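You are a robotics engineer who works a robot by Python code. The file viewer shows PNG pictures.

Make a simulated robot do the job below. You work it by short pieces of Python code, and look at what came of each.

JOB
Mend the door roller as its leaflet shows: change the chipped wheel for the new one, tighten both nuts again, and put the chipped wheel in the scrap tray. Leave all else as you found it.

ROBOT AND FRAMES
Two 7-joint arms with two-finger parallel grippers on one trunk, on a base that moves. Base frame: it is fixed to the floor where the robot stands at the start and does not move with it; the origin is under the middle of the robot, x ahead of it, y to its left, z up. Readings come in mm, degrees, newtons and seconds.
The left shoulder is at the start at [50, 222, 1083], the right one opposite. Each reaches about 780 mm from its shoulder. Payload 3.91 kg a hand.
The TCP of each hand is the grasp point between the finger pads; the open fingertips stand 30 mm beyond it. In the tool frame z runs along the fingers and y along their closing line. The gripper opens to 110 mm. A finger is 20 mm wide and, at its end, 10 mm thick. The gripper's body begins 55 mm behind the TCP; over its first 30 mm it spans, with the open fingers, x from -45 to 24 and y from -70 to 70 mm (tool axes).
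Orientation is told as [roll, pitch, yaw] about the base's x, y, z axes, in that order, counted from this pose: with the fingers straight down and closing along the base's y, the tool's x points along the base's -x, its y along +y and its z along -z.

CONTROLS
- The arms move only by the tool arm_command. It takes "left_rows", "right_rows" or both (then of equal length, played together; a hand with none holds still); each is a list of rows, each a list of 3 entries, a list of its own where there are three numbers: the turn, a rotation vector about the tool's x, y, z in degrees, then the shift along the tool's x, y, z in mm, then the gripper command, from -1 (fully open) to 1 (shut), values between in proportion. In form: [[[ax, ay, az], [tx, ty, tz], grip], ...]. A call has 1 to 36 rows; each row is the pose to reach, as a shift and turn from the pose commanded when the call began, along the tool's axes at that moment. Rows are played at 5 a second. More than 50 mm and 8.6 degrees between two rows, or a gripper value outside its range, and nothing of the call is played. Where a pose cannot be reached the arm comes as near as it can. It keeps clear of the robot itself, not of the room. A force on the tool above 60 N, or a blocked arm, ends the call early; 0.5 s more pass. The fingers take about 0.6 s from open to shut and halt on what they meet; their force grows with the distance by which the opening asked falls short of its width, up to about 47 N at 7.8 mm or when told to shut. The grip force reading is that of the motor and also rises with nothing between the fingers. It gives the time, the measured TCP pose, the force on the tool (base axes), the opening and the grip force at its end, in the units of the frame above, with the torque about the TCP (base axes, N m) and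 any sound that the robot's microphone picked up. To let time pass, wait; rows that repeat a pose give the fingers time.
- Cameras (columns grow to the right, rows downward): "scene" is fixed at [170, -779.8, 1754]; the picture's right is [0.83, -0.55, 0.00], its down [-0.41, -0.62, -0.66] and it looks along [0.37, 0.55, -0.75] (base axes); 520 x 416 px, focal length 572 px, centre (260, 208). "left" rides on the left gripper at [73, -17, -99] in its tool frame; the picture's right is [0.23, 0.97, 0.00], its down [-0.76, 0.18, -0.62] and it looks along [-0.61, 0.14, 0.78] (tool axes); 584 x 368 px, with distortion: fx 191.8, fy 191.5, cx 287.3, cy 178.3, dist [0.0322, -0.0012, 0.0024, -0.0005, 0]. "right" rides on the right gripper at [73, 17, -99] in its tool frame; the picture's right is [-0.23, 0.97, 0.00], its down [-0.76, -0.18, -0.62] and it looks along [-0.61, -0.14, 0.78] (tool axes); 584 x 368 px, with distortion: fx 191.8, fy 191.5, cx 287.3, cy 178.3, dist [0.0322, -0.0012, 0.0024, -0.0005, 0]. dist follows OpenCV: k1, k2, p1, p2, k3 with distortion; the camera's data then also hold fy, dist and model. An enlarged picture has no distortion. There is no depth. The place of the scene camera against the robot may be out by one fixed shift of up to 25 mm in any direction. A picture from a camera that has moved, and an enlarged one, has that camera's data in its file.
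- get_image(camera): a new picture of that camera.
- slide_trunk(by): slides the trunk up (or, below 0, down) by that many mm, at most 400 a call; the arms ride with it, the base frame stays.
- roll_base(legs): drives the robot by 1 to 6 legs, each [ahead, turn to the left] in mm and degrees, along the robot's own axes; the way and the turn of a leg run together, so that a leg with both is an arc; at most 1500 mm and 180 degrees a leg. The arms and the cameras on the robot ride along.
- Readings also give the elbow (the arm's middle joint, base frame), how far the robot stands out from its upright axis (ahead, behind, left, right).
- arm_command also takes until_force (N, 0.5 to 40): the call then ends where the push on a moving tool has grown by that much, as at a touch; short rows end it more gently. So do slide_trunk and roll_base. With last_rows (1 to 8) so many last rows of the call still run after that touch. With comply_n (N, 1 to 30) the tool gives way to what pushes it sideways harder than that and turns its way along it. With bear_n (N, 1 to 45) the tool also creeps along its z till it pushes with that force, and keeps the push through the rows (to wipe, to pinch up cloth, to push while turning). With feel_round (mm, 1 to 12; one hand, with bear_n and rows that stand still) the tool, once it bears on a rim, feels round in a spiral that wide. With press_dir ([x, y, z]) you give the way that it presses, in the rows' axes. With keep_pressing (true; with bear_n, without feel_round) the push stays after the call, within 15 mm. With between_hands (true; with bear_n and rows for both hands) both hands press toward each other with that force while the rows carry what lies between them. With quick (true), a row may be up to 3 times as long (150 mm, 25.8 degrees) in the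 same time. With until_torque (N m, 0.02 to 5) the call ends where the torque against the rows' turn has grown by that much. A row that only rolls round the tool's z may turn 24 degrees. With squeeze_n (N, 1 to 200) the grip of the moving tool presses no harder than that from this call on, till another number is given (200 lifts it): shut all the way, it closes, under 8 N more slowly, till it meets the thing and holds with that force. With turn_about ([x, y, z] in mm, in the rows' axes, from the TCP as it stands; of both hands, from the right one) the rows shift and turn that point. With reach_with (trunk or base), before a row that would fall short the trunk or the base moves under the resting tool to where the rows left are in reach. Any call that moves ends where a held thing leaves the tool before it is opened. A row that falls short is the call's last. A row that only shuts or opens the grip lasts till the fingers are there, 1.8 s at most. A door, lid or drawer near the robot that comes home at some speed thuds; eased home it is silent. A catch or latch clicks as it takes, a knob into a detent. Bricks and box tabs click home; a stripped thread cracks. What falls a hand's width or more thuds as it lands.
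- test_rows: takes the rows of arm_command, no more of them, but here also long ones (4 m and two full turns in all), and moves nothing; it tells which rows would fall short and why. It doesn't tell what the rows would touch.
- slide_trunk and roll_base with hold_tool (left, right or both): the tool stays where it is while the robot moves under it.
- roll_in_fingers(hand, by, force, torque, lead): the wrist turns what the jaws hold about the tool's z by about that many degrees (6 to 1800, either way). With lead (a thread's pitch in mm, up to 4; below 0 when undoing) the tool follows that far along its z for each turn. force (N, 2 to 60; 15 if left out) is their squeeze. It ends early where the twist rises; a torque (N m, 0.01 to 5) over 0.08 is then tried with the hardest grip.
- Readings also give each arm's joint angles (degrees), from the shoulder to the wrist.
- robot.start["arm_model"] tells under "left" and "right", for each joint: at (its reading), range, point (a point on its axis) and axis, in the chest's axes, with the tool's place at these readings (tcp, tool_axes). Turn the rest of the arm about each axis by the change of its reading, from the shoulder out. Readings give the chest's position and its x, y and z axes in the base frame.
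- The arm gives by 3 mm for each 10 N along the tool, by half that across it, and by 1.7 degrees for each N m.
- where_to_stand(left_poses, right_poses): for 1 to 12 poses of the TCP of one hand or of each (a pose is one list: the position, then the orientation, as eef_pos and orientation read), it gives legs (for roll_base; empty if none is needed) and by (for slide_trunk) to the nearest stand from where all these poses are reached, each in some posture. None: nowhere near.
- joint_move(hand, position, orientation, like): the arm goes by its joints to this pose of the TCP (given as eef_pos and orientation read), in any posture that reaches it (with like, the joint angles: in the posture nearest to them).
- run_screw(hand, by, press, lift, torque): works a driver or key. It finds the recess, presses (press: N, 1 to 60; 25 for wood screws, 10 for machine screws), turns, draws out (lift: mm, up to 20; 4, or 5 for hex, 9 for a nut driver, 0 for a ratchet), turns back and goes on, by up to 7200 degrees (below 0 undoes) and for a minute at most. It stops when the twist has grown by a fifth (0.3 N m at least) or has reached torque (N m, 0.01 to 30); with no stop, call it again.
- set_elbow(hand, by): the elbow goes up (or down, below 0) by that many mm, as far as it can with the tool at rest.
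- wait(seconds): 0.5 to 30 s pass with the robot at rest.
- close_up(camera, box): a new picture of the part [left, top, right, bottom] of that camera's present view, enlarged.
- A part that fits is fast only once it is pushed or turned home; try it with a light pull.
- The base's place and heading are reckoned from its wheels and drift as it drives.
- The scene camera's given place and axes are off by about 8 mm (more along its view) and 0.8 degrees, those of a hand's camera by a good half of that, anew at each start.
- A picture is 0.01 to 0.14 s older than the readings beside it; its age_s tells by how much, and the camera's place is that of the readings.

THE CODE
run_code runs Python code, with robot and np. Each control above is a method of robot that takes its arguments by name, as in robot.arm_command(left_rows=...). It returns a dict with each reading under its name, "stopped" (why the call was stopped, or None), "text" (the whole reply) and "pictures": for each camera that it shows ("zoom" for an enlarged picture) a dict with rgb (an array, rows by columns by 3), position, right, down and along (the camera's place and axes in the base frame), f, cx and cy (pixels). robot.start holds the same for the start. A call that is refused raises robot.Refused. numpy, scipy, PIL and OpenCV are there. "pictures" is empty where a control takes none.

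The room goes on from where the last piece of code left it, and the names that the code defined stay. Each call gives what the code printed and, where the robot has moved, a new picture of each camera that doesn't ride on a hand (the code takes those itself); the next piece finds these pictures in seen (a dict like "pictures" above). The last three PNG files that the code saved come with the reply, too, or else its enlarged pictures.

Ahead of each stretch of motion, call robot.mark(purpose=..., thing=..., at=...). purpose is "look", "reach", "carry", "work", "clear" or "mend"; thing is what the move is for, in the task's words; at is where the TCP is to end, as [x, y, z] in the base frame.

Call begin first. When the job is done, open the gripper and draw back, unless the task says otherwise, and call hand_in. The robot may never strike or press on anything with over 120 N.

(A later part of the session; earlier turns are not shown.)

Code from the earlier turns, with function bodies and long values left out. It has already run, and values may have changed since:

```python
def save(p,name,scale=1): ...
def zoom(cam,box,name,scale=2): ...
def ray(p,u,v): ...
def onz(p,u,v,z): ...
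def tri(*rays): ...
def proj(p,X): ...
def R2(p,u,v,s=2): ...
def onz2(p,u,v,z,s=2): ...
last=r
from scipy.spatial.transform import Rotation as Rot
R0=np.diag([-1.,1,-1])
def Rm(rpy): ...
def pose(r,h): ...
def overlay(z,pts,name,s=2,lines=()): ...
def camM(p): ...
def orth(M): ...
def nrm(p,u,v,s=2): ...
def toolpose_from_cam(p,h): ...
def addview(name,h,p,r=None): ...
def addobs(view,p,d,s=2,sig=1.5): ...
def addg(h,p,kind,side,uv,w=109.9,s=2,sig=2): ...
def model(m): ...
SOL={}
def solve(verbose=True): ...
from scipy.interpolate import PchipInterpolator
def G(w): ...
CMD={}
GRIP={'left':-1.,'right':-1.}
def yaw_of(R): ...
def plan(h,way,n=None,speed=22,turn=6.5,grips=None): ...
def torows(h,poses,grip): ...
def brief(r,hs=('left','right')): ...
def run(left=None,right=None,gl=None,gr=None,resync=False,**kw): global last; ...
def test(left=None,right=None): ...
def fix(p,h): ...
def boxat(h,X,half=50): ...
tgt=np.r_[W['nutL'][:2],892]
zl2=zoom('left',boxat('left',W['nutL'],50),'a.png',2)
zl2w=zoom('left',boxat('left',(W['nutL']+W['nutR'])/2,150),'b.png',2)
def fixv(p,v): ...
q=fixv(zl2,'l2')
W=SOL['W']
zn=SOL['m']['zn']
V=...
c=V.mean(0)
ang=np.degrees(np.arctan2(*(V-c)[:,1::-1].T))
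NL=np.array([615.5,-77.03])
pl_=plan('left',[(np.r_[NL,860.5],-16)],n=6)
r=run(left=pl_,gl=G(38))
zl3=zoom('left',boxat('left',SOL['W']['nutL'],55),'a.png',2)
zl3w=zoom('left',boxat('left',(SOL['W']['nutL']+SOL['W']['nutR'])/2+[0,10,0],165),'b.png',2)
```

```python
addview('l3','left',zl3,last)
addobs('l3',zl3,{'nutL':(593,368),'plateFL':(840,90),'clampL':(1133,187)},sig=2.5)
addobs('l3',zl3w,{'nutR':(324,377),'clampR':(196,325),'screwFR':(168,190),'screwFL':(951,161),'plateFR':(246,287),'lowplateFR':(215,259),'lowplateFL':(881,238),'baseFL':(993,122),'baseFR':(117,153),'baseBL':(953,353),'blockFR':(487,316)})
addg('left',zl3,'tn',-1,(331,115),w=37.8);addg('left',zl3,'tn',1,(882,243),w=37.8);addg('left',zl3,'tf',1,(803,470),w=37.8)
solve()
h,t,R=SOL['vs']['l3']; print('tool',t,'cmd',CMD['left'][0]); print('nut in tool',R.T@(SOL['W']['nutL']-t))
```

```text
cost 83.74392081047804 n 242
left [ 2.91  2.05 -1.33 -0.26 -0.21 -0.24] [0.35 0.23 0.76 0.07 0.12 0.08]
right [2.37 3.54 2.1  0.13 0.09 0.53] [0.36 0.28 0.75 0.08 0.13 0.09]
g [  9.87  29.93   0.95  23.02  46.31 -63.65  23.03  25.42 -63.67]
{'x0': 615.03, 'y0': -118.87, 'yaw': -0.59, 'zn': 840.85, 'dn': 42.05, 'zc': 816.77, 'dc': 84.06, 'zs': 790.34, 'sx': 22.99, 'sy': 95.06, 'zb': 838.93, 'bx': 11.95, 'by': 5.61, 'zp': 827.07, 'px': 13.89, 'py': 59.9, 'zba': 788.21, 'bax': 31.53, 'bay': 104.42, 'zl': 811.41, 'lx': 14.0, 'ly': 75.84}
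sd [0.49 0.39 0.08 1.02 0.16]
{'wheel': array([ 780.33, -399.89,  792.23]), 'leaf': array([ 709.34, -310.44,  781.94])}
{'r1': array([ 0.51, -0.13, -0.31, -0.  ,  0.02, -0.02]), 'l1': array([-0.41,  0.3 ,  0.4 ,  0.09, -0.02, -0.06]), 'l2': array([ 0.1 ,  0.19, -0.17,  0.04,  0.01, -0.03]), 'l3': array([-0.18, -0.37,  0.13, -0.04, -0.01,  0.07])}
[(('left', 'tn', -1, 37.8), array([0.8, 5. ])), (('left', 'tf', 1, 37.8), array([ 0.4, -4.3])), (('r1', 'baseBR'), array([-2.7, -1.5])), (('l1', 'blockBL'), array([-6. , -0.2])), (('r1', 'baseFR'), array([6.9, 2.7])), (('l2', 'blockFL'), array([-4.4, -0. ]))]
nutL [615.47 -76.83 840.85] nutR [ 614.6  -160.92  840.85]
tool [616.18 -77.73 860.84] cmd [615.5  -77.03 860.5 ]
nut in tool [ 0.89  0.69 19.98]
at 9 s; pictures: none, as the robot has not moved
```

```python
NL=SOL['W']['nutL'][:2].copy(); NR=SOL['W']['nutR'][:2].copy()
CMD['left']=(SOL['vs']['l3'][1].copy(),CMD['left'][1])
robot.mark(purpose='work',thing='left nut',at=[float(NL[0]),float(NL[1]),860])
p=np.r_[NL,860.3]
r=run(left=[(p,Rm([0,0,-16]))]*4,gl=1.0)
r=run(left=[(p,Rm([0,0,-14.5])),(p,Rm([0,0,-13]))],gl=1.0)
zl4=zoom('left',boxat('left',SOL['W']['nutL'],55),'a.png',2)
```

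```text
t 10.0 stopped None
left [616.0, -77.3, 861.6] [-0.2, 0.0, -16.0] F [0.4, -2.1, 0.6] M [-0.02, -0.02, -0.04] w 24.2 gf 46.9 
  q [80.3, 29.2, -85.2, 111.2, 82.1, -93.0, 64.0] elbow [545.0, 202.2, 1037.4]
  > left_mean force: [0.47, -2.08, 0.15]
  > right_mean force: [-0.02, 0.38, -0.29]
  > left joints allow a turn about the tool's z of: [230.0, -110.0]
t 10.8 stopped None
left [615.9, -77.3, 861.6] [-0.1, -0.1, -13.3] F [2.8, -3.5, 0.1] M [0.07, 0.05, 0.01] w 24.2 gf 46.8 
  q [80.1, 29.3, -85.0, 111.3, 81.9, -93.1, 66.9] elbow [549.0, 203.8, 1037.9]
  > left joints allow a turn about the tool's z of: [240.0, -110.0]
at 11 s; pictures: scene, a.png
```

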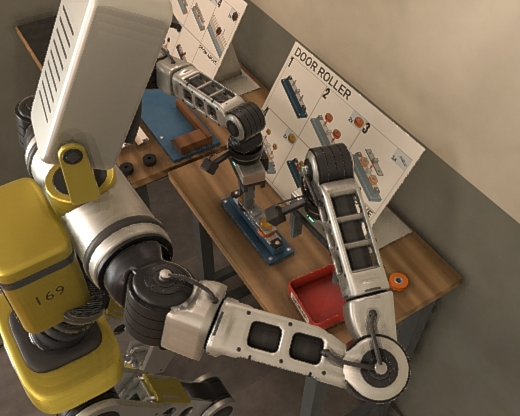

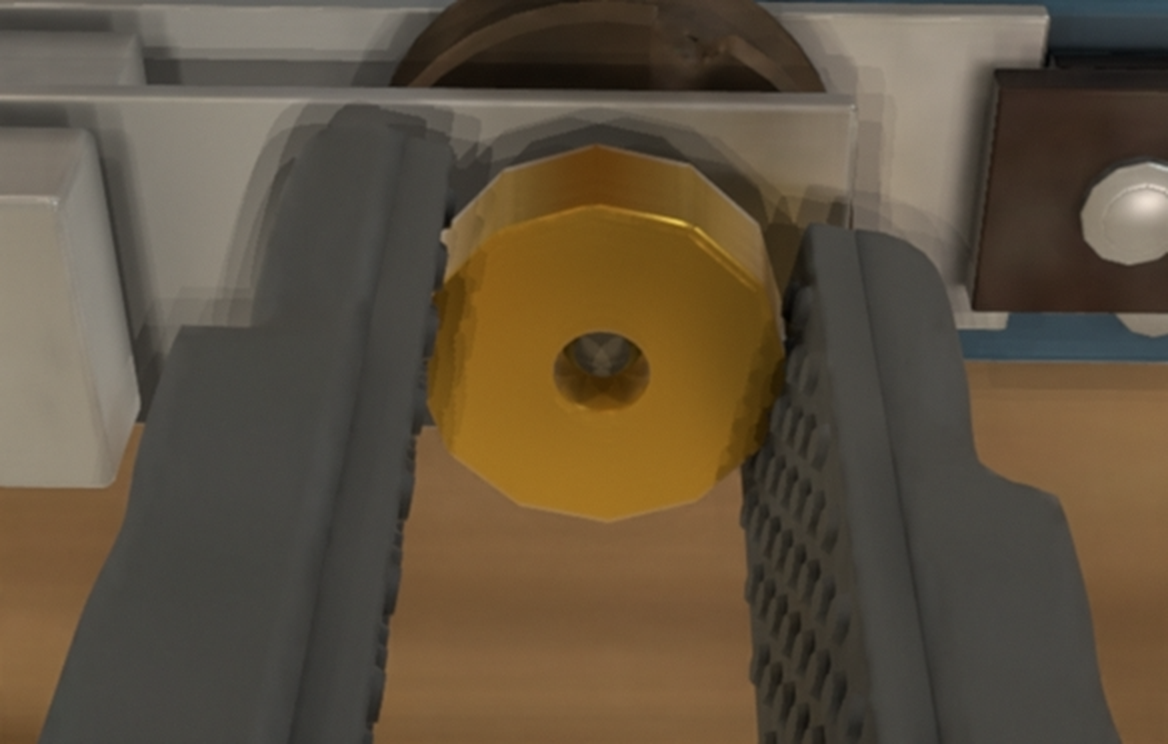

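```python
r=robot.roll_in_fingers(hand='left',by=-360,force=20,torque=0.4,lead=-1.0); last=r; brief(r,['left'])
CMD['left']=pose(r,'left'); GRIP['left']=G(r['left_gripper_width'])
zl5=zoom('left',boxat('left',SOL['W']['nutL'],55),'a.png',2)
zl5w=zoom('left',boxat('left',(SOL['W']['nutL']+SOL['W']['nutR'])/2+[0,10,0],165),'b.png',2)
```

```text
t 39.9 stopped None
left [616.4, -77.4, 861.9] [-0.2, -0.1, -12.9] F [-0.1, 0.4, -0.1] M [0.02, 0.01, 0.01] w 38.6 gf 0.0 
  q [70.6, 27.7, -74.1, 111.3, 76.0, -101.8, 65.5] elbow [542.3, 196.3, 995.4]
  > left_mean force: [-0.12, 0.08, -0.26]
  > right_mean force: [-0.18, 0.2, 0.04]
  > fingers rolled: -360.0
  > strokes: 4
at 40 s; pictures: scene, a.png, b.png
```

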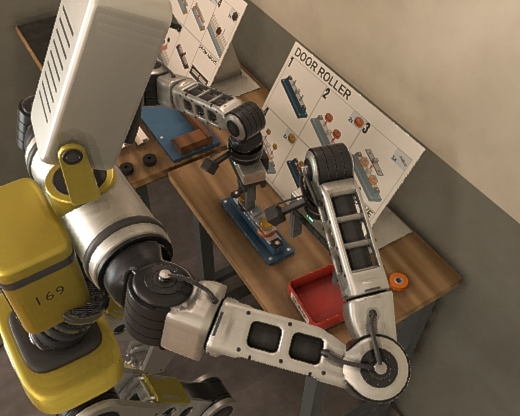

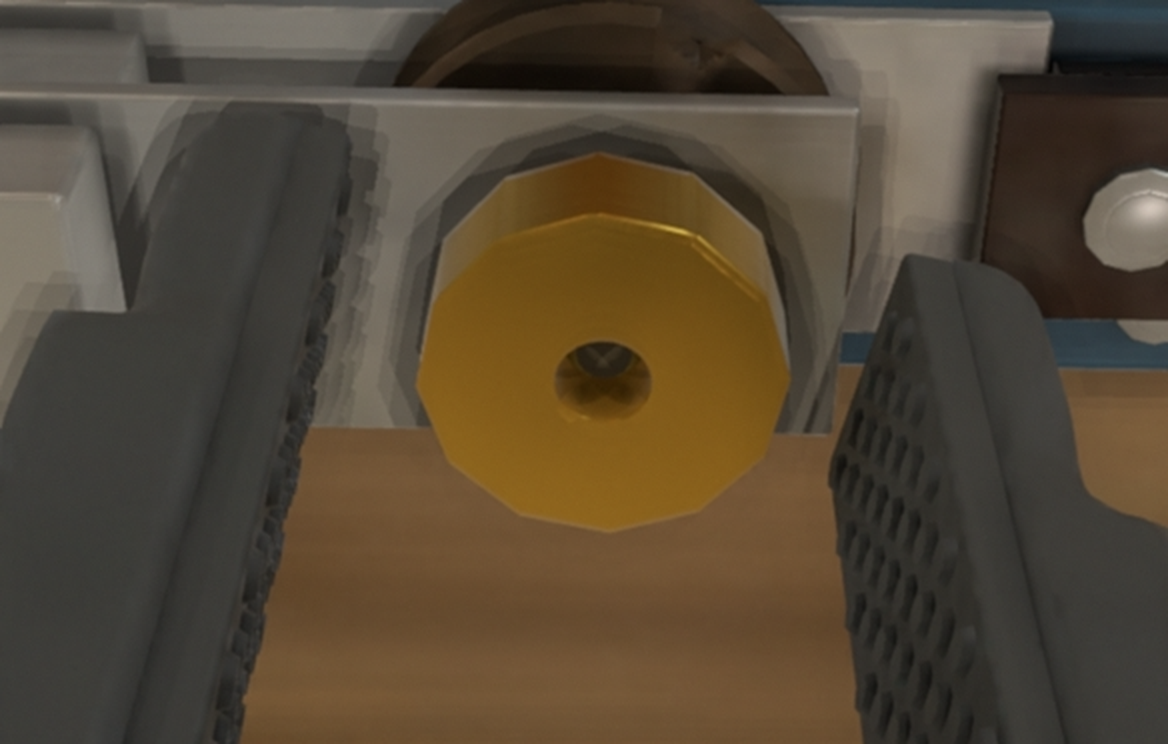

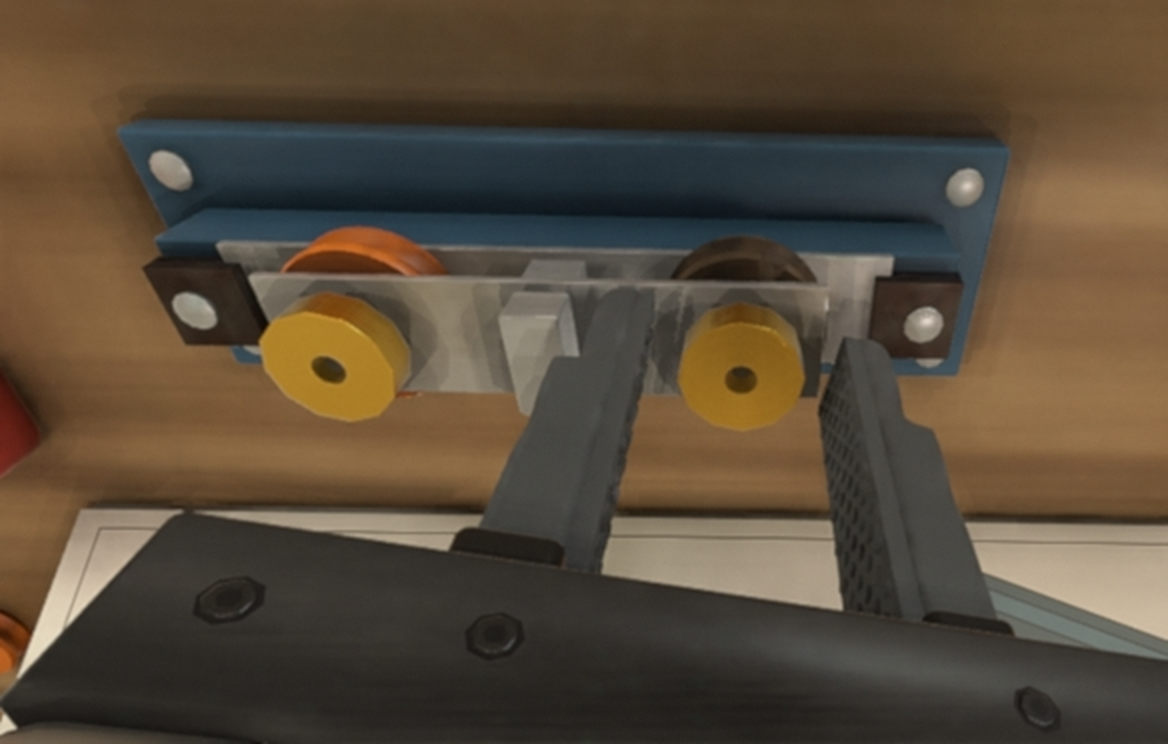

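```python
addview('l5','left',zl5,last)
addobs('l5',zl5,{'plateFL':(859,107),'plateBL':(833,435),'lowplateFL':(1053,20),'clampL':(1140,220)},sig=2.5)
addobs('l5',zl5w,{'nutR':(329,369),'clampR':(194,311),'screwFR':(171,170),'screwFL':(965,187),'plateFR':(250,274),'lowplateFR':(218,243),'baseFL':(1008,148),'baseFR':(118,129),'baseBL':(958,375),'blockFR':(500,313)})
solve()
q=fixv(zl5,'l5'); W=SOL['W']
print('nut now',tri(R2(q,602.5,381),(W['nutL'],np.array([0,0,1.]))),'was',W['nutL'])
h,t,R=SOL['vs']['l5']; print('tool',t,'nut in tool',R.T@(SOL['W']['nutL']-t))
```

```text
cost 91.06239096988577 n 276
left [ 2.9   2.03 -1.34 -0.26 -0.21 -0.25] [0.34 0.22 0.76 0.07 0.11 0.08]
right [2.35 3.57 2.1  0.13 0.09 0.54] [0.35 0.28 0.75 0.08 0.13 0.09]
g [  9.87  29.93   0.95  22.98  46.34 -63.63  22.98  25.44 -63.65]
{'x0': 615.21, 'y0': -118.77, 'yaw': -0.61, 'zn': 840.56, 'dn': 42.07, 'zc': 816.57, 'dc': 84.1, 'zs': 790.01, 'sx': 23.04, 'sy': 95.13, 'zb': 838.58, 'bx': 11.99, 'by': 5.6, 'zp': 826.84, 'px': 13.92, 'py': 59.92, 'zba': 787.86, 'bax': 31.56, 'bay': 104.5, 'zl': 811.1, 'lx': 13.99, 'ly': 75.89}
sd [0.45 0.34 0.08 0.97 0.15]
{'wheel': array([ 780.63, -400.07,  791.84]), 'leaf': array([ 709.58, -310.51,  781.57])}
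{'r1': array([ 0.54, -0.16, -0.37, -0.  ,  0.02, -0.02]), 'l1': array([-0.22,  0.4 ,  0.32,  0.09, -0.03, -0.07]), 'l2': array([ 0.22,  0.3 , -0.32,  0.05,  0.01, -0.04]), 'l3': array([-0.07, -0.25, -0.04, -0.04, -0.01,  0.06]), 'l5': array([-0.46, -0.28,  0.47, -0.01,  0.02,  0.04])}
[(('left', 'tn', -1, 37.8), array([0.9, 5. ])), (('left', 'tf', 1, 37.8), array([ 0.4, -4.3])), (('r1', 'baseBR'), array([-2.8, -1.5])), (('l1', 'blockBL'), array([-5.9, -0.2])), (('r1', 'baseFR'), array([6.9, 2.6])), (('l2', 'blockFL'), array([-4.3, -0.2]))]
nutL [615.65 -76.7  840.56] nutR [ 614.76 -160.84  840.56]
nut now (array([615.65, -76.73, 841.6 ]), [0.03178881577289238, 0.031788815772895856]) was [615.65 -76.7  840.56]
tool [616.25 -76.75 861.31] nut in tool [ 0.69 -0.01 20.74]
at 40 s; pictures: none, as the robot has not moved
```

```python
ax=(W['nutL'],np.array([0,0,1.]))
print('stud tip',tri(R2(fixv(zl3,'l3'),595,351),ax),tri(R2(fixv(zl2,'l2'),589,367),ax),tri(R2(fixv(zl5,'l5'),604,356),ax))
rows=[[[0,0,a],[0,0,0],G(33)] for a in np.linspace(0,180,9)[1:]]+[[[0,0,a],[0,0,0],G(33)] for a in np.linspace(180,-60,11)[1:]]
print(robot.test_rows(left_rows=rows)['text'])
z=zoom('scene',[185,85,305,225],'a.png',2)
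z=zoom('right',[380,150,584,368],'b.png',2)
```

```text
stud tip (array([615.66, -76.64, 838.3 ]), [0.06254421411428451, 0.06254421411431205]) (array([615.65, -76.68, 838.23]), [0.020172844181246534, 0.02017284418129597]) (array([615.65, -76.71, 838.35]), [0.010513925353788247, 0.0105139253537736])
every row is in reach
at 40 s; pictures: scene, a.png, b.png
```

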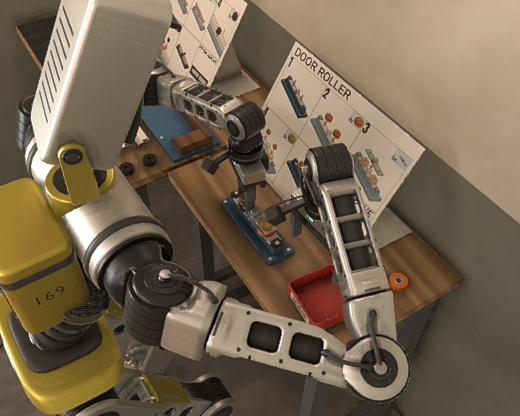

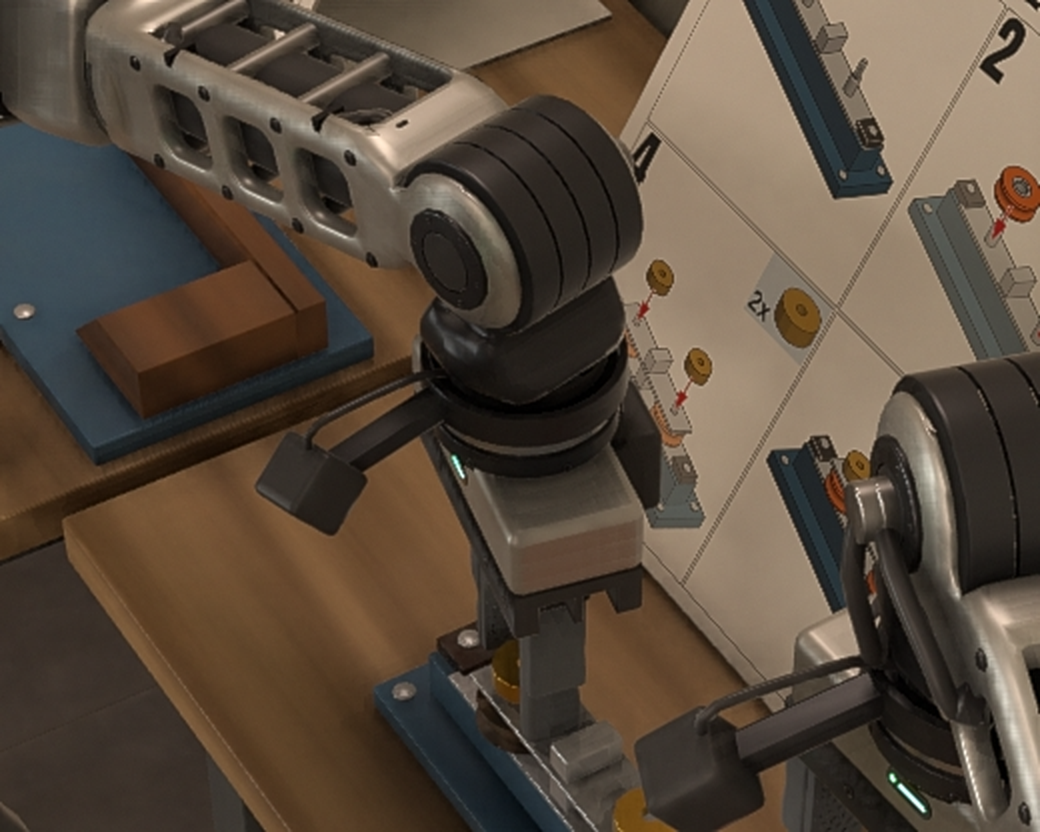

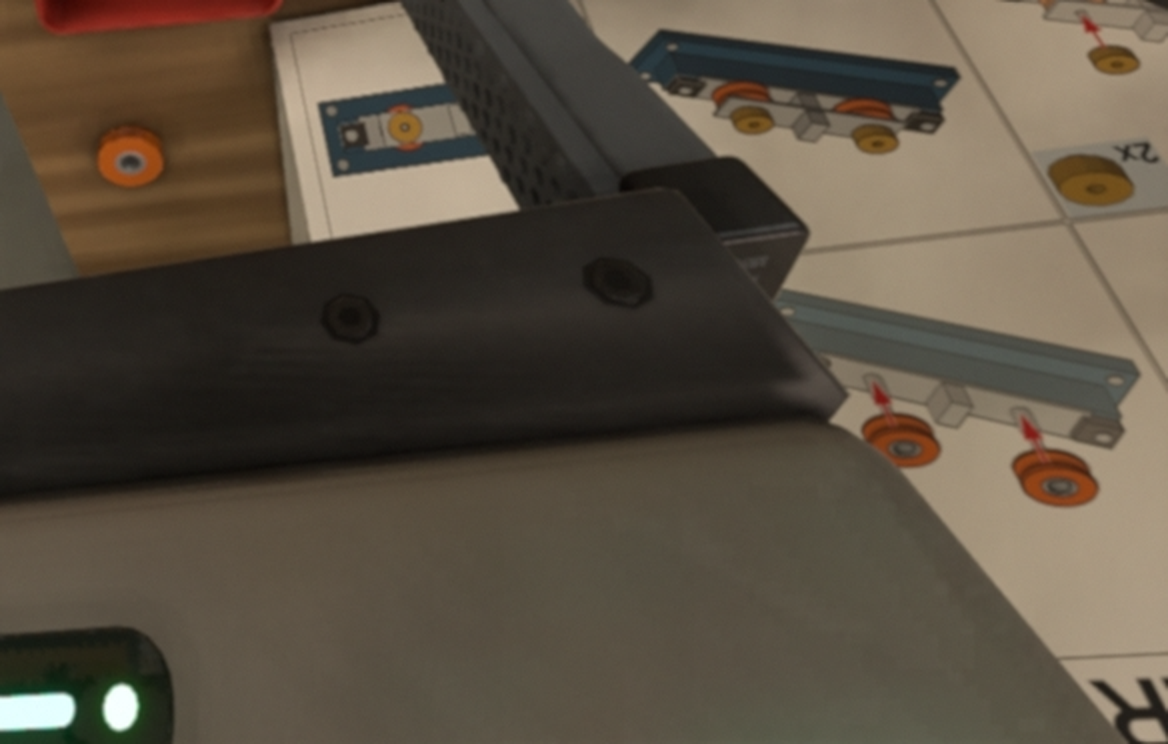

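```python
def raw(h,rows,quiet=False,**kw):
    global last
    rows=[[[float(a) for a in r_[0]],[float(a) for a in r_[1]],float(r_[2])] for r_ in rows]
    r=robot.arm_command(**{h+'_rows':rows},**kw); last=r; GRIP[h]=rows[-1][2]
    p0,Rc=CMD[h]
    CMD[h]=pose(r,h) if r['stopped'] else (p0+Rc@np.array(rows[-1][1]),Rc@Rot.from_rotvec(rows[-1][0],degrees=True).as_matrix())
    if not quiet: brief(r,[h])
    return r
def angs(total):
    n=int(np.ceil((abs(total)+22)/23.9)); v=np.ones(n); v[0]=v[-1]=0.55; return np.cumsum(v)/v.sum()*total
def swing(h,total,w=33,shift=(0,0,0),openfirst=True,**kw):
    rows=([[[0,0,0],shift,G(w)]] if openfirst else [])+[[[0,0,a],shift,G(w)] for a in angs(total)]
    return raw(h,rows,**kw)
r=swing('left',180,shift=(0.5,0,0))
zl6=zoom('left',boxat('left',SOL['W']['nutL'],55),'a.png',2)
zl6w=zoom('left',boxat('left',(SOL['W']['nutL']+SOL['W']['nutR'])/2+[0,10,0],185),'b.png',2)
```

```text
t 42.6 stopped None
left [615.7, -77.5, 861.5] [0.1, -0.1, 166.8] F [0.5, -0.3, 0.3] M [0.0, 0.04, 0.01] w 32.7 gf 0.2 
  q [80.4, 29.2, -85.9, 111.1, 82.1, -92.4, -113.2] elbow [549.5, 200.6, 1040.4]
  > left joints allow a turn about the tool's z of: [60.0, -290.0]
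at 43 s; pictures: scene, a.png, b.png
```

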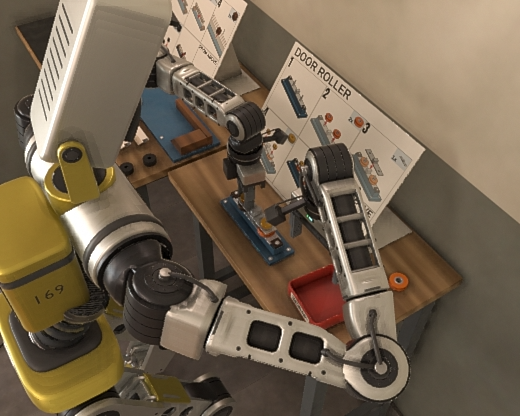

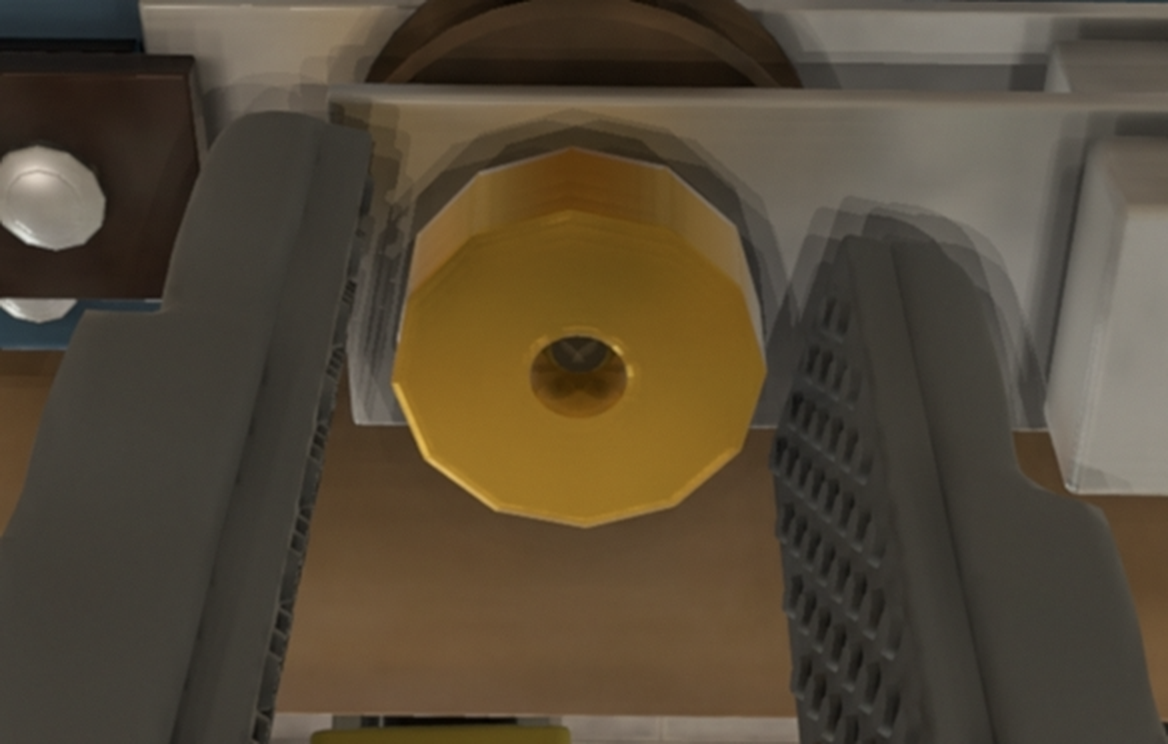

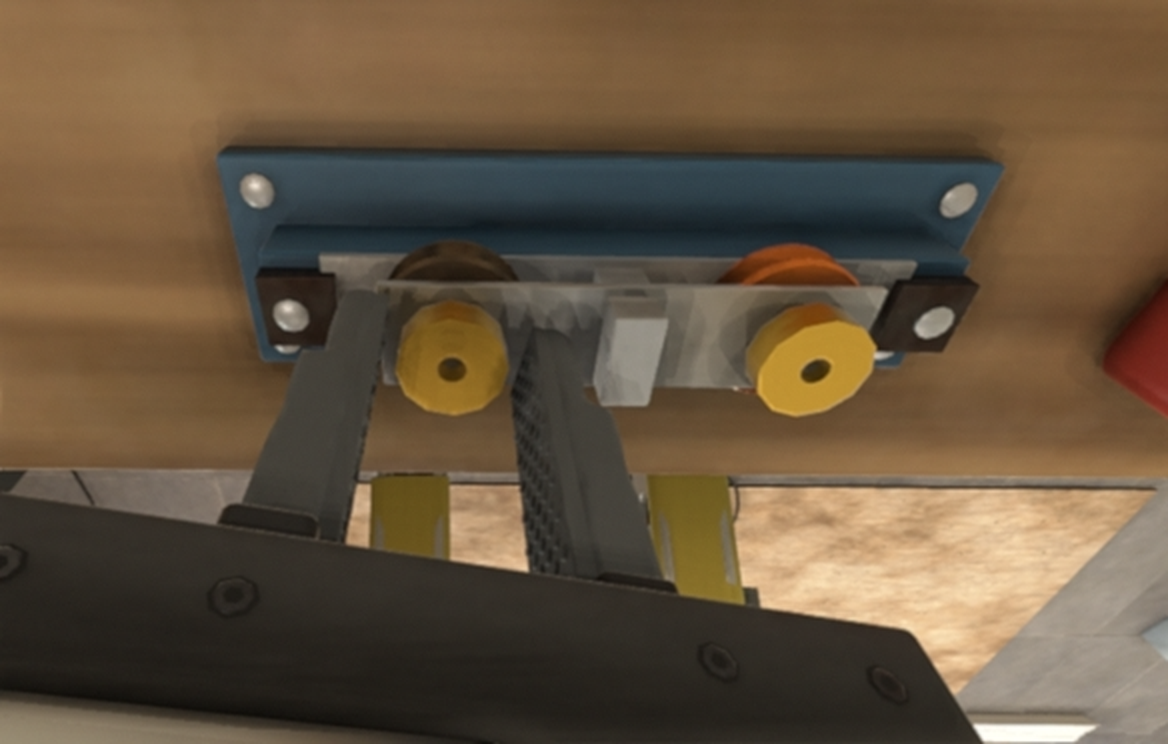

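```python
addview('l6','left',zl6,last)
addobs('l6',zl6,{'plateBL':(327,98),'plateFL':(354,424),'clampL':(49,197),'blockFL':(1066,492)},sig=2.5)
addobs('l6',zl6w,{'nutR':(815,371),'clampR':(933,322),'screwBR':(958,200),'screwBL':(257,190),'plateBR':(888,288),'lowplateBR':(917,264),'lowplateBL':(319,256),'baseBL':(218,153),'baseBR':(1004,167),'baseFL':(263,362),'blockBR':(668,319),'blockFR':(648,405)})
solve()
W=SOL['W']
for v in ('l5','l6'):
    h,t,R=SOL['vs'][v]; print(v,'tool',t,'nut in tool',R.T@(W['nutL']+[0,0,1]-t))
```

```text
cost 98.33943315723138 n 314
left [ 2.87  2.05 -1.24 -0.26 -0.22 -0.24] [0.32 0.2  0.74 0.06 0.1  0.08]
right [2.32 3.54 2.17 0.13 0.09 0.54] [0.34 0.26 0.74 0.08 0.12 0.08]
g [  9.87  29.92   0.93  23.    46.29 -63.6   23.01  25.41 -63.62]
{'x0': 615.36, 'y0': -118.73, 'yaw': -0.62, 'zn': 840.37, 'dn': 42.1, 'zc': 816.33, 'dc': 84.14, 'zs': 789.79, 'sx': 23.07, 'sy': 95.21, 'zb': 838.21, 'bx': 11.94, 'by': 5.71, 'zp': 826.73, 'px': 13.93, 'py': 59.96, 'zba': 787.74, 'bax': 31.6, 'bay': 104.53, 'zl': 810.95, 'lx': 14.0, 'ly': 75.94}
sd [0.34 0.31 0.08 0.88 0.14]
{'wheel': array([ 780.84, -400.19,  791.68]), 'leaf': array([ 709.77, -310.59,  781.38])}
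{'r1': array([ 0.6 , -0.27, -0.42,  0.  ,  0.02, -0.02]), 'l1': array([-0.15,  0.42,  0.42,  0.1 , -0.03, -0.07]), 'l2': array([ 0.26,  0.33, -0.31,  0.05,  0.01, -0.04]), 'l3': array([-0.01, -0.18, -0.06, -0.04, -0.01,  0.05]), 'l5': array([-0.41, -0.21,  0.47, -0.01,  0.02,  0.03]), 'l6': array([-0.26, -0.07, -0.05,  0.01,  0.01,  0.01])}
[(('left', 'tn', -1, 37.8), array([0.9, 5. ])), (('left', 'tf', 1, 37.8), array([ 0.4, -4.4])), (('r1', 'baseBR'), array([-2.6, -1.4])), (('l1', 'blockBL'), array([-5.4, -0.2])), (('r1', 'blockFR'), array([-2.6,  1.2])), (('r1', 'baseFR'), array([7.1, 2.6])), (('l2', 'blockFL'), array([-3.8, -0.1]))]
nutL [615.82 -76.64 840.37] nutR [ 614.91 -160.83  840.37]
l5 tool [616.31 -76.68 861.31] nut in tool [ 0.57  0.01 19.94]
l6 tool [615.62 -76.75 860.96] nut in tool [ 0.21 -0.21 19.58]
at 43 s; pictures: none, as the robot has not moved
```

```python
def undo_stroke(h,total=240,pull=1.7,wg=20.5,**kw):
    s=(0,0,-pull)
    rows=[[[0,0,0],(0,0,0),G(wg)],[[0,0,0],s,G(wg)]]+[[[0,0,-a],s,G(wg)] for a in angs(total)]
    rows+=[rows[-1]]
    return raw(h,rows,**kw)
turned={'left':363,'right':0}
r=undo_stroke('left'); turned['left']+=240
z=zoom('left',[245,120,355,190],'a.png',2)
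```

```text
t 45.9 stopped None
left [616.6, -76.4, 861.4] [0.0, -0.1, 47.4] F [0.7, 3.1, -2.3] M [0.06, 0.0, -0.02] w 24.2 gf 23.2 
  q [72.8, 28.1, -77.2, 111.2, 77.2, -99.6, 126.3] elbow [545.0, 201.2, 1007.3]
  > left joints allow a turn about the tool's z of: [300.0, -50.0]
at 46 s; pictures: scene, a.png
```

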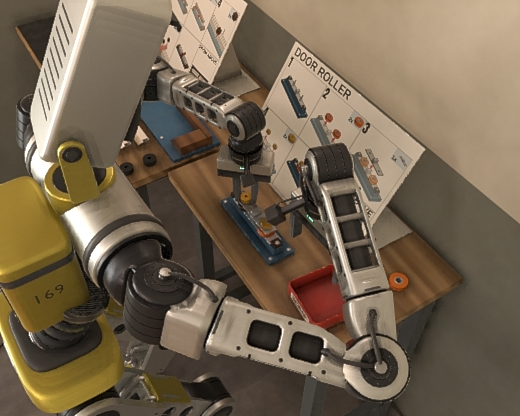

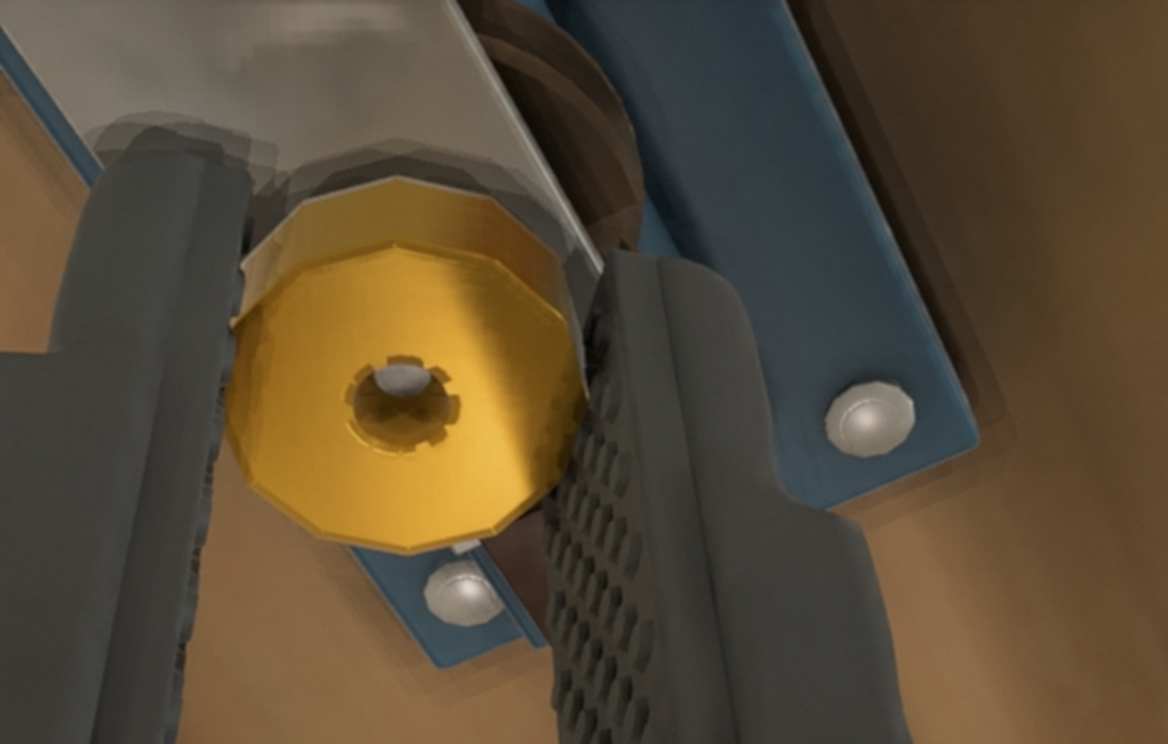

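```python
def undo_loop(h,nmax,prevpull,pull=2.1,total=240):
    for i in range(nmax):
        r=swing(h,total,shift=(0,0,prevpull-total/360),quiet=True)
        if r['stopped']: brief(r,[h]); return False
        r=undo_stroke(h,total,pull,quiet=True); turned[h]+=total; prevpull=pull
        F=r[h+'_contact_force']; print(turned[h],r['time_s'],r[h+'_eef_pos'],r[h+'_orientation'],'F',F,'M',r[h+'_moment'],r[h+'_gripper_width'],r[h+'_elbow'][2],r['stopped'], [l for l in r['text'].split('\n') if 'sound' in l or 'hear' in l])
        if r['stopped'] or np.hypot(F[0],F[1])>12 or F[2]<-9: return False
        if F[2]>-1.5: return True
    return False
free=undo_loop('left',6,1.7); print(free)
z=zoom('left',[245,120,355,190],'a.png',2)
```

```text
843 52.0 [615.9, -77.3, 863.5] [-0.2, -0.1, 47.4] F [1.6, 2.8, -3.7] M [0.13, -0.05, -0.02] 24.3 1010.6 None []
1083 58.2 [615.8, -77.1, 865.3] [-0.2, -0.2, 47.3] F [0.9, 1.7, -2.7] M [-0.02, 0.02, -0.02] 24.4 1013.8 None []
1323 64.4 [616.5, -75.4, 864.5] [-0.4, -0.2, 47.4] F [2.3, 1.5, -3.9] M [-0.01, 0.02, -0.05] 24.5 1017.1 None []
1563 70.3 [615.5, -76.8, 866.3] [-0.2, -0.1, 47.1] F [0.4, 0.1, -0.2] M [0.02, -0.02, -0.01] 24.5 1019.8 None []
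True
at 70 s; pictures: scene, a.png
```

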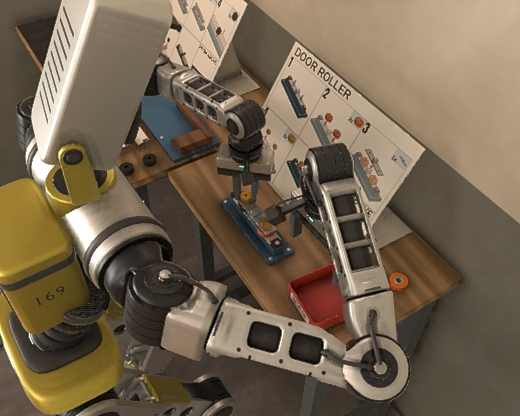

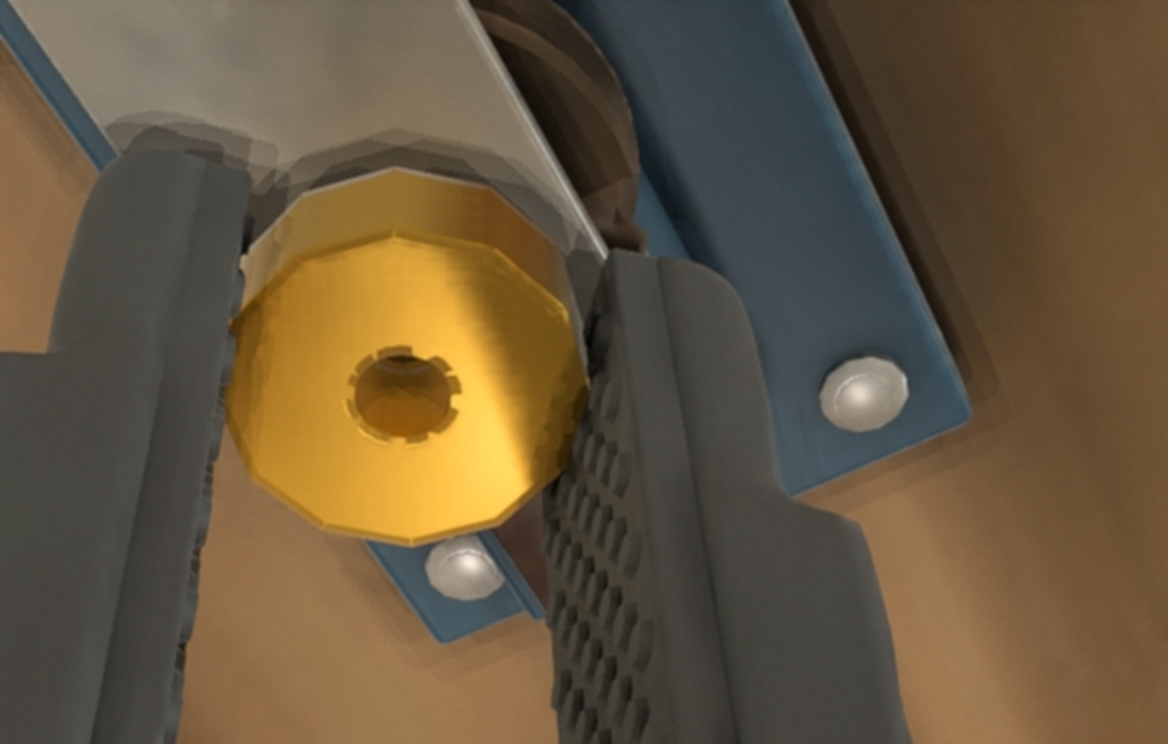

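```python
robot.mark(purpose='carry',thing='left nut',at=[600,55,814])
print(CMD['left'][0],yaw_of(CMD['left'][1]))
r=raw('left',[[[0,0,0],(0,0,-d),GRIP['left']] for d in (3,8,13,18)],until_force=8)
zl7=zoom('left',[245,95,355,175],'a.png',2)
```

```text
[615.91 -77.27 866.67] 47.09962483809303
t 71.5 stopped None
left [615.1, -75.8, 885.3] [-0.2, 0.0, 47.1] F [0.3, -0.1, 0.0] M [0.03, 0.01, 0.02] w 24.5 gf 23.0 
  q [78.2, 28.5, -77.9, 111.7, 82.5, -99.6, 127.1] elbow [546.5, 198.0, 1028.7]
  > left joints allow a turn about the tool's z of: [300.0, -50.0]
at 72 s; pictures: scene, a.png
```

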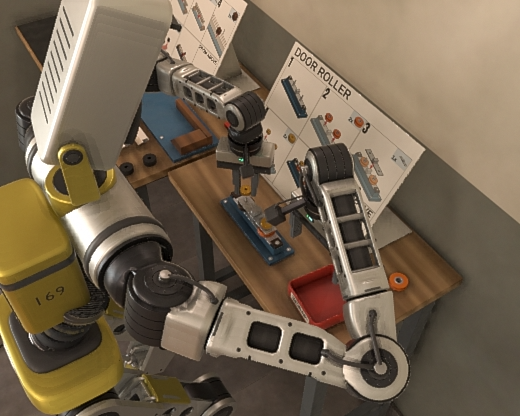

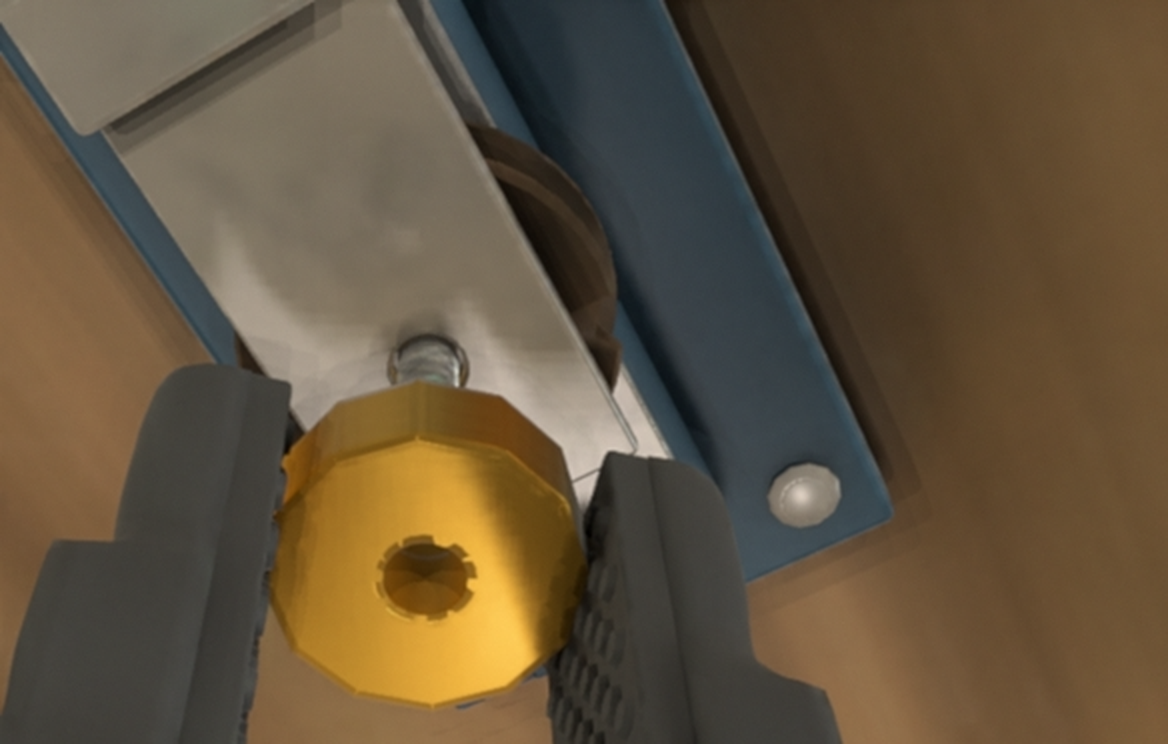

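```python
NL=W['nutL'][:2].copy(); NR=W['nutR'][:2].copy()
pl_=plan('left',[((608,5,878),15),((600,55,821),0)],speed=16)
pr_=plan('right',[((605,-235,950),-85),(np.r_[NR,892],-150)],turn=7.5)
print(len(pl_),len(pr_),test(left=pl_+[pl_[-1]]*(len(pr_)-len(pl_)),right=pr_))
print(max(np.degrees(Rot.from_matrix(a[1].T@b[1]).magnitude()) for a,b in zip(pr_[:-1],pr_[1:])))
r=run(left=pl_,right=pr_,gr=list(np.linspace(-1,G(40),len(pr_)+1)[1:]))
zr2=zoom('right',boxat('right',SOL['W']['nutR'],55),'a.png',2)
zr2w=zoom('right',boxat('right',(SOL['W']['nutL']+SOL['W']['nutR'])/2+[0,-5,0],165),'b.png',2)
```

```text
13 25 every row is in reach
6.8819833839747755
t 76.8 stopped None
left [600.0, 55.9, 821.5] [0.2, 0.0, 0.2] F [-0.8, 0.1, 0.4] M [0.03, 0.02, 0.03] w 24.5 gf 23.4 
  q [69.4, 54.7, -81.5, 120.7, 75.4, -89.0, 64.1] elbow [455.4, 305.6, 1022.3]
right [614.9, -160.5, 891.0] [-0.3, 0.1, -149.9] F [0.3, -0.1, 0.3] M [0.01, 0.0, 0.02] w 40.1 gf 0.0 
  q [87.9, 19.4, -88.7, 105.8, -91.7, 90.9, 57.6] elbow [585.3, -448.2, 1075.2]
  > left joints allow a turn about the tool's z of: [230.0, -110.0]
  > right joints allow a turn about the tool's z of: [110.0, -230.0]
at 77 s; pictures: scene, a.png, b.png
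```

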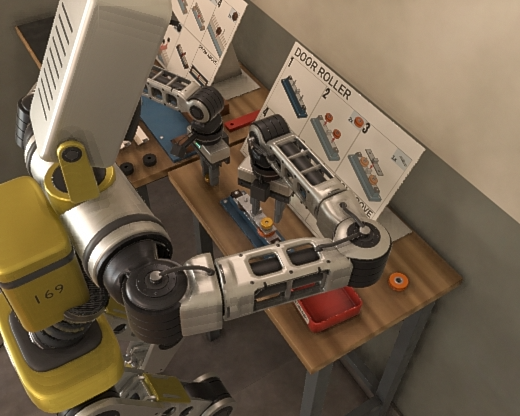

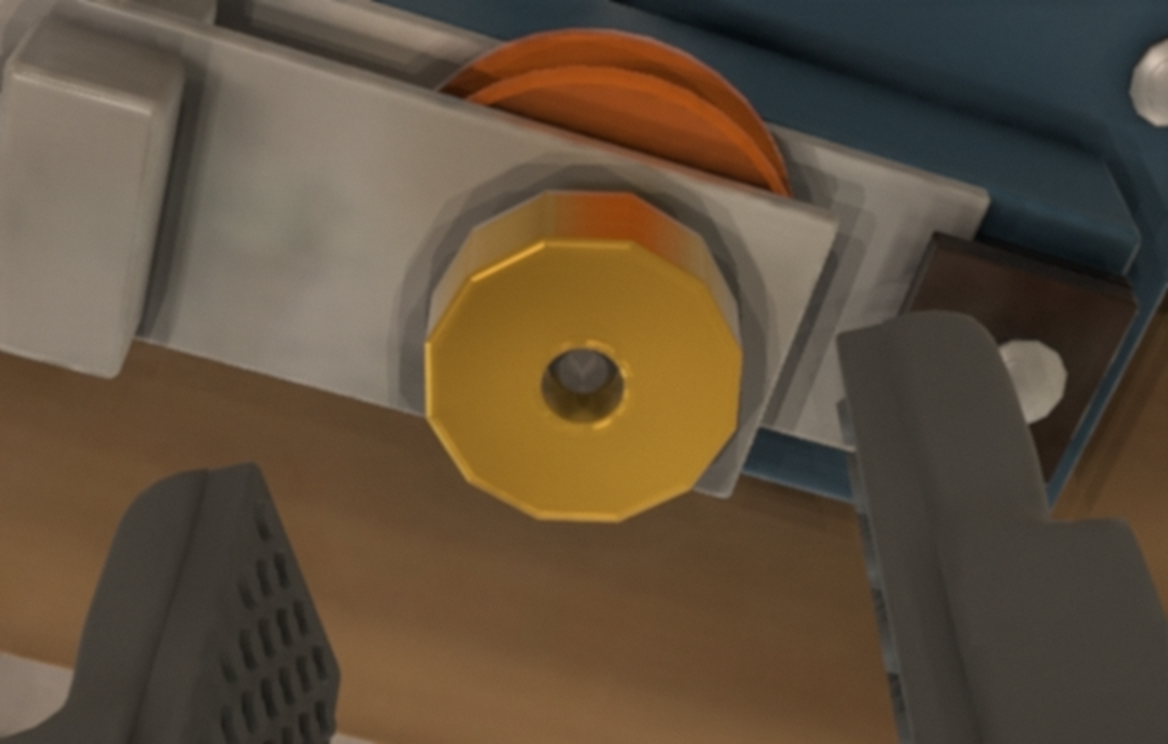

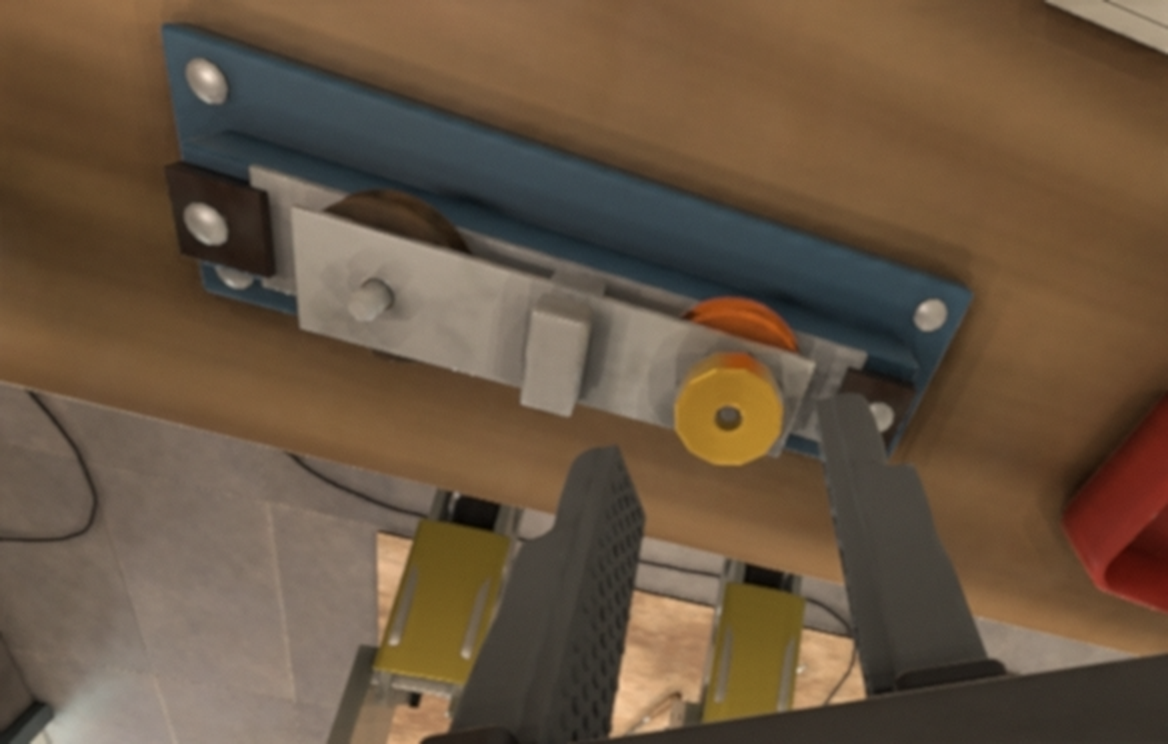

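```python
addview('r2','right',zr2,last)
addobs('r2',zr2,{'nutR':(583,382),'lowplateBR':(991,194),'plateBR':(838,221),'plateFR':(730,499)},sig=2.5)
addobs('r2',zr2w,{'clampL':(206,223),'screwBL':(207,81),'screwBR':(930,315),'baseBL':(163,27),'baseBR':(972,295),'lowplateBL':(250,167),'baseFL':(205,291),'plateBL':(292,208),'plateFL':(300,329)})
addg('right',zr2,'tn',-1,(256,463),w=40.1);addg('right',zr2,'tf',-1,(341,675),w=40.1);addg('right',zr2,'tn',1,(837,334),w=40.1)
solve(); W=SOL['W']
q=fixv(zr2,'r2'); zn=SOL['m']['zn']
V=np.array([onz2(q,u,v,zn) for u,v in [(543,239),(634,240),(708,281),(743,351),(740,428),(696,487),(621,522),(537,520),(465,481),(426,416),(425,342),(469,277)]])
c=V.mean(0); ang=np.degrees(np.arctan2(*(V-c)[:,1::-1].T)); print('centre',c,'vertex angle',np.degrees(np.angle(np.exp(12j*np.radians(ang)).mean()))/12)
print('tool',SOL['vs']['r2'][1],'cmd',CMD['right'][0])
r=raw('left',[[[0,0,0],(0,0,d),GRIP['left']] for d in (3,5,7,8.5,10,11.5,13)],until_force=2.5)
```

```text
cost 111.04105043008738 n 352
left [ 2.85  2.13 -1.2  -0.23 -0.23 -0.25] [0.3  0.18 0.73 0.06 0.1  0.07]
right [2.35 3.31 2.18 0.06 0.06 0.54] [0.32 0.23 0.73 0.07 0.11 0.08]
g [  9.82  29.92   0.89  23.37  45.95 -63.84  23.39  25.22 -63.86]
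{'x0': 615.35, 'y0': -118.73, 'yaw': -0.59, 'zn': 840.51, 'dn': 42.09, 'zc': 816.55, 'dc': 84.13, 'zs': 790.04, 'sx': 23.07, 'sy': 95.18, 'zb': 838.41, 'bx': 11.93, 'by': 5.69, 'zp': 826.98, 'px': 13.92, 'py': 59.95, 'zba': 788.13, 'bax': 31.54, 'bay': 104.43, 'zl': 811.15, 'lx': 14.02, 'ly': 75.95}
sd [0.3  0.28 0.07 0.85 0.13]
{'wheel': array([ 780.77, -399.96,  792.04]), 'leaf': array([ 709.75, -310.46,  781.69])}
{'r1': array([ 0.6 , -0.18, -0.54, -0.01,  0.02, -0.  ]), 'l1': array([-0.24,  0.48,  0.53,  0.1 , -0.02, -0.06]), 'l2': array([ 0.21,  0.34, -0.13,  0.05,  0.  , -0.04]), 'l3': array([-0.05, -0.18,  0.11, -0.04, -0.01,  0.05]), 'l5': array([-0.44, -0.2 ,  0.65, -0.01,  0.01,  0.03]), 'l6': array([-0.25, -0.07,  0.18, -0.01,  0.01,  0.02]), 'r2': array([ 0.2 , -0.17, -0.83, -0.06, -0.03, -0.05])}
[(('left', 'tn', -1, 37.8), array([1. , 5.1])), (('left', 'tf', 1, 37.8), array([ 0.2, -4.7])), (('r1', 'baseBR'), array([-2.3, -1.3])), (('l1', 'blockBL'), array([-5.5, -0.2])), (('r1', 'blockFR'), array([-2.5,  1.2])), (('r1', 'baseFR'), array([7.5, 2.8])), (('l2', 'blockFL'), array([-4. , -0.2]))]
nutL [615.79 -76.63 840.51] nutR [ 614.92 -160.82  840.51]
centre [ 614.91 -160.9   840.51] vertex angle -0.44008857054211464
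tool [ 615.11 -160.37  891.11] cmd [ 614.91 -160.83  892.  ]
t 78.6 stopped stopped in row 7 (left hand): the force on the tool changed by as much as was asked; the commanded pose now lies on the row's line, as far along as the tool got
left [600.1, 56.3, 812.1] [0.2, 0.0, 0.2] F [0.3, -0.7, 0.3] M [-0.01, 0.03, 0.0] w 24.5 gf 23.0 
  q [68.3, 54.5, -82.0, 120.1, 74.2, -88.0, 63.9] elbow [455.3, 302.5, 1020.9]
  > left joints allow a turn about the tool's z of: [230.0, -110.0]
  > stopped in row 7 (left hand): the force on the tool changed by as much as was asked; the commanded pose now lies on the row's line, as far along as the tool got
at 79 s; pictures: scene
```

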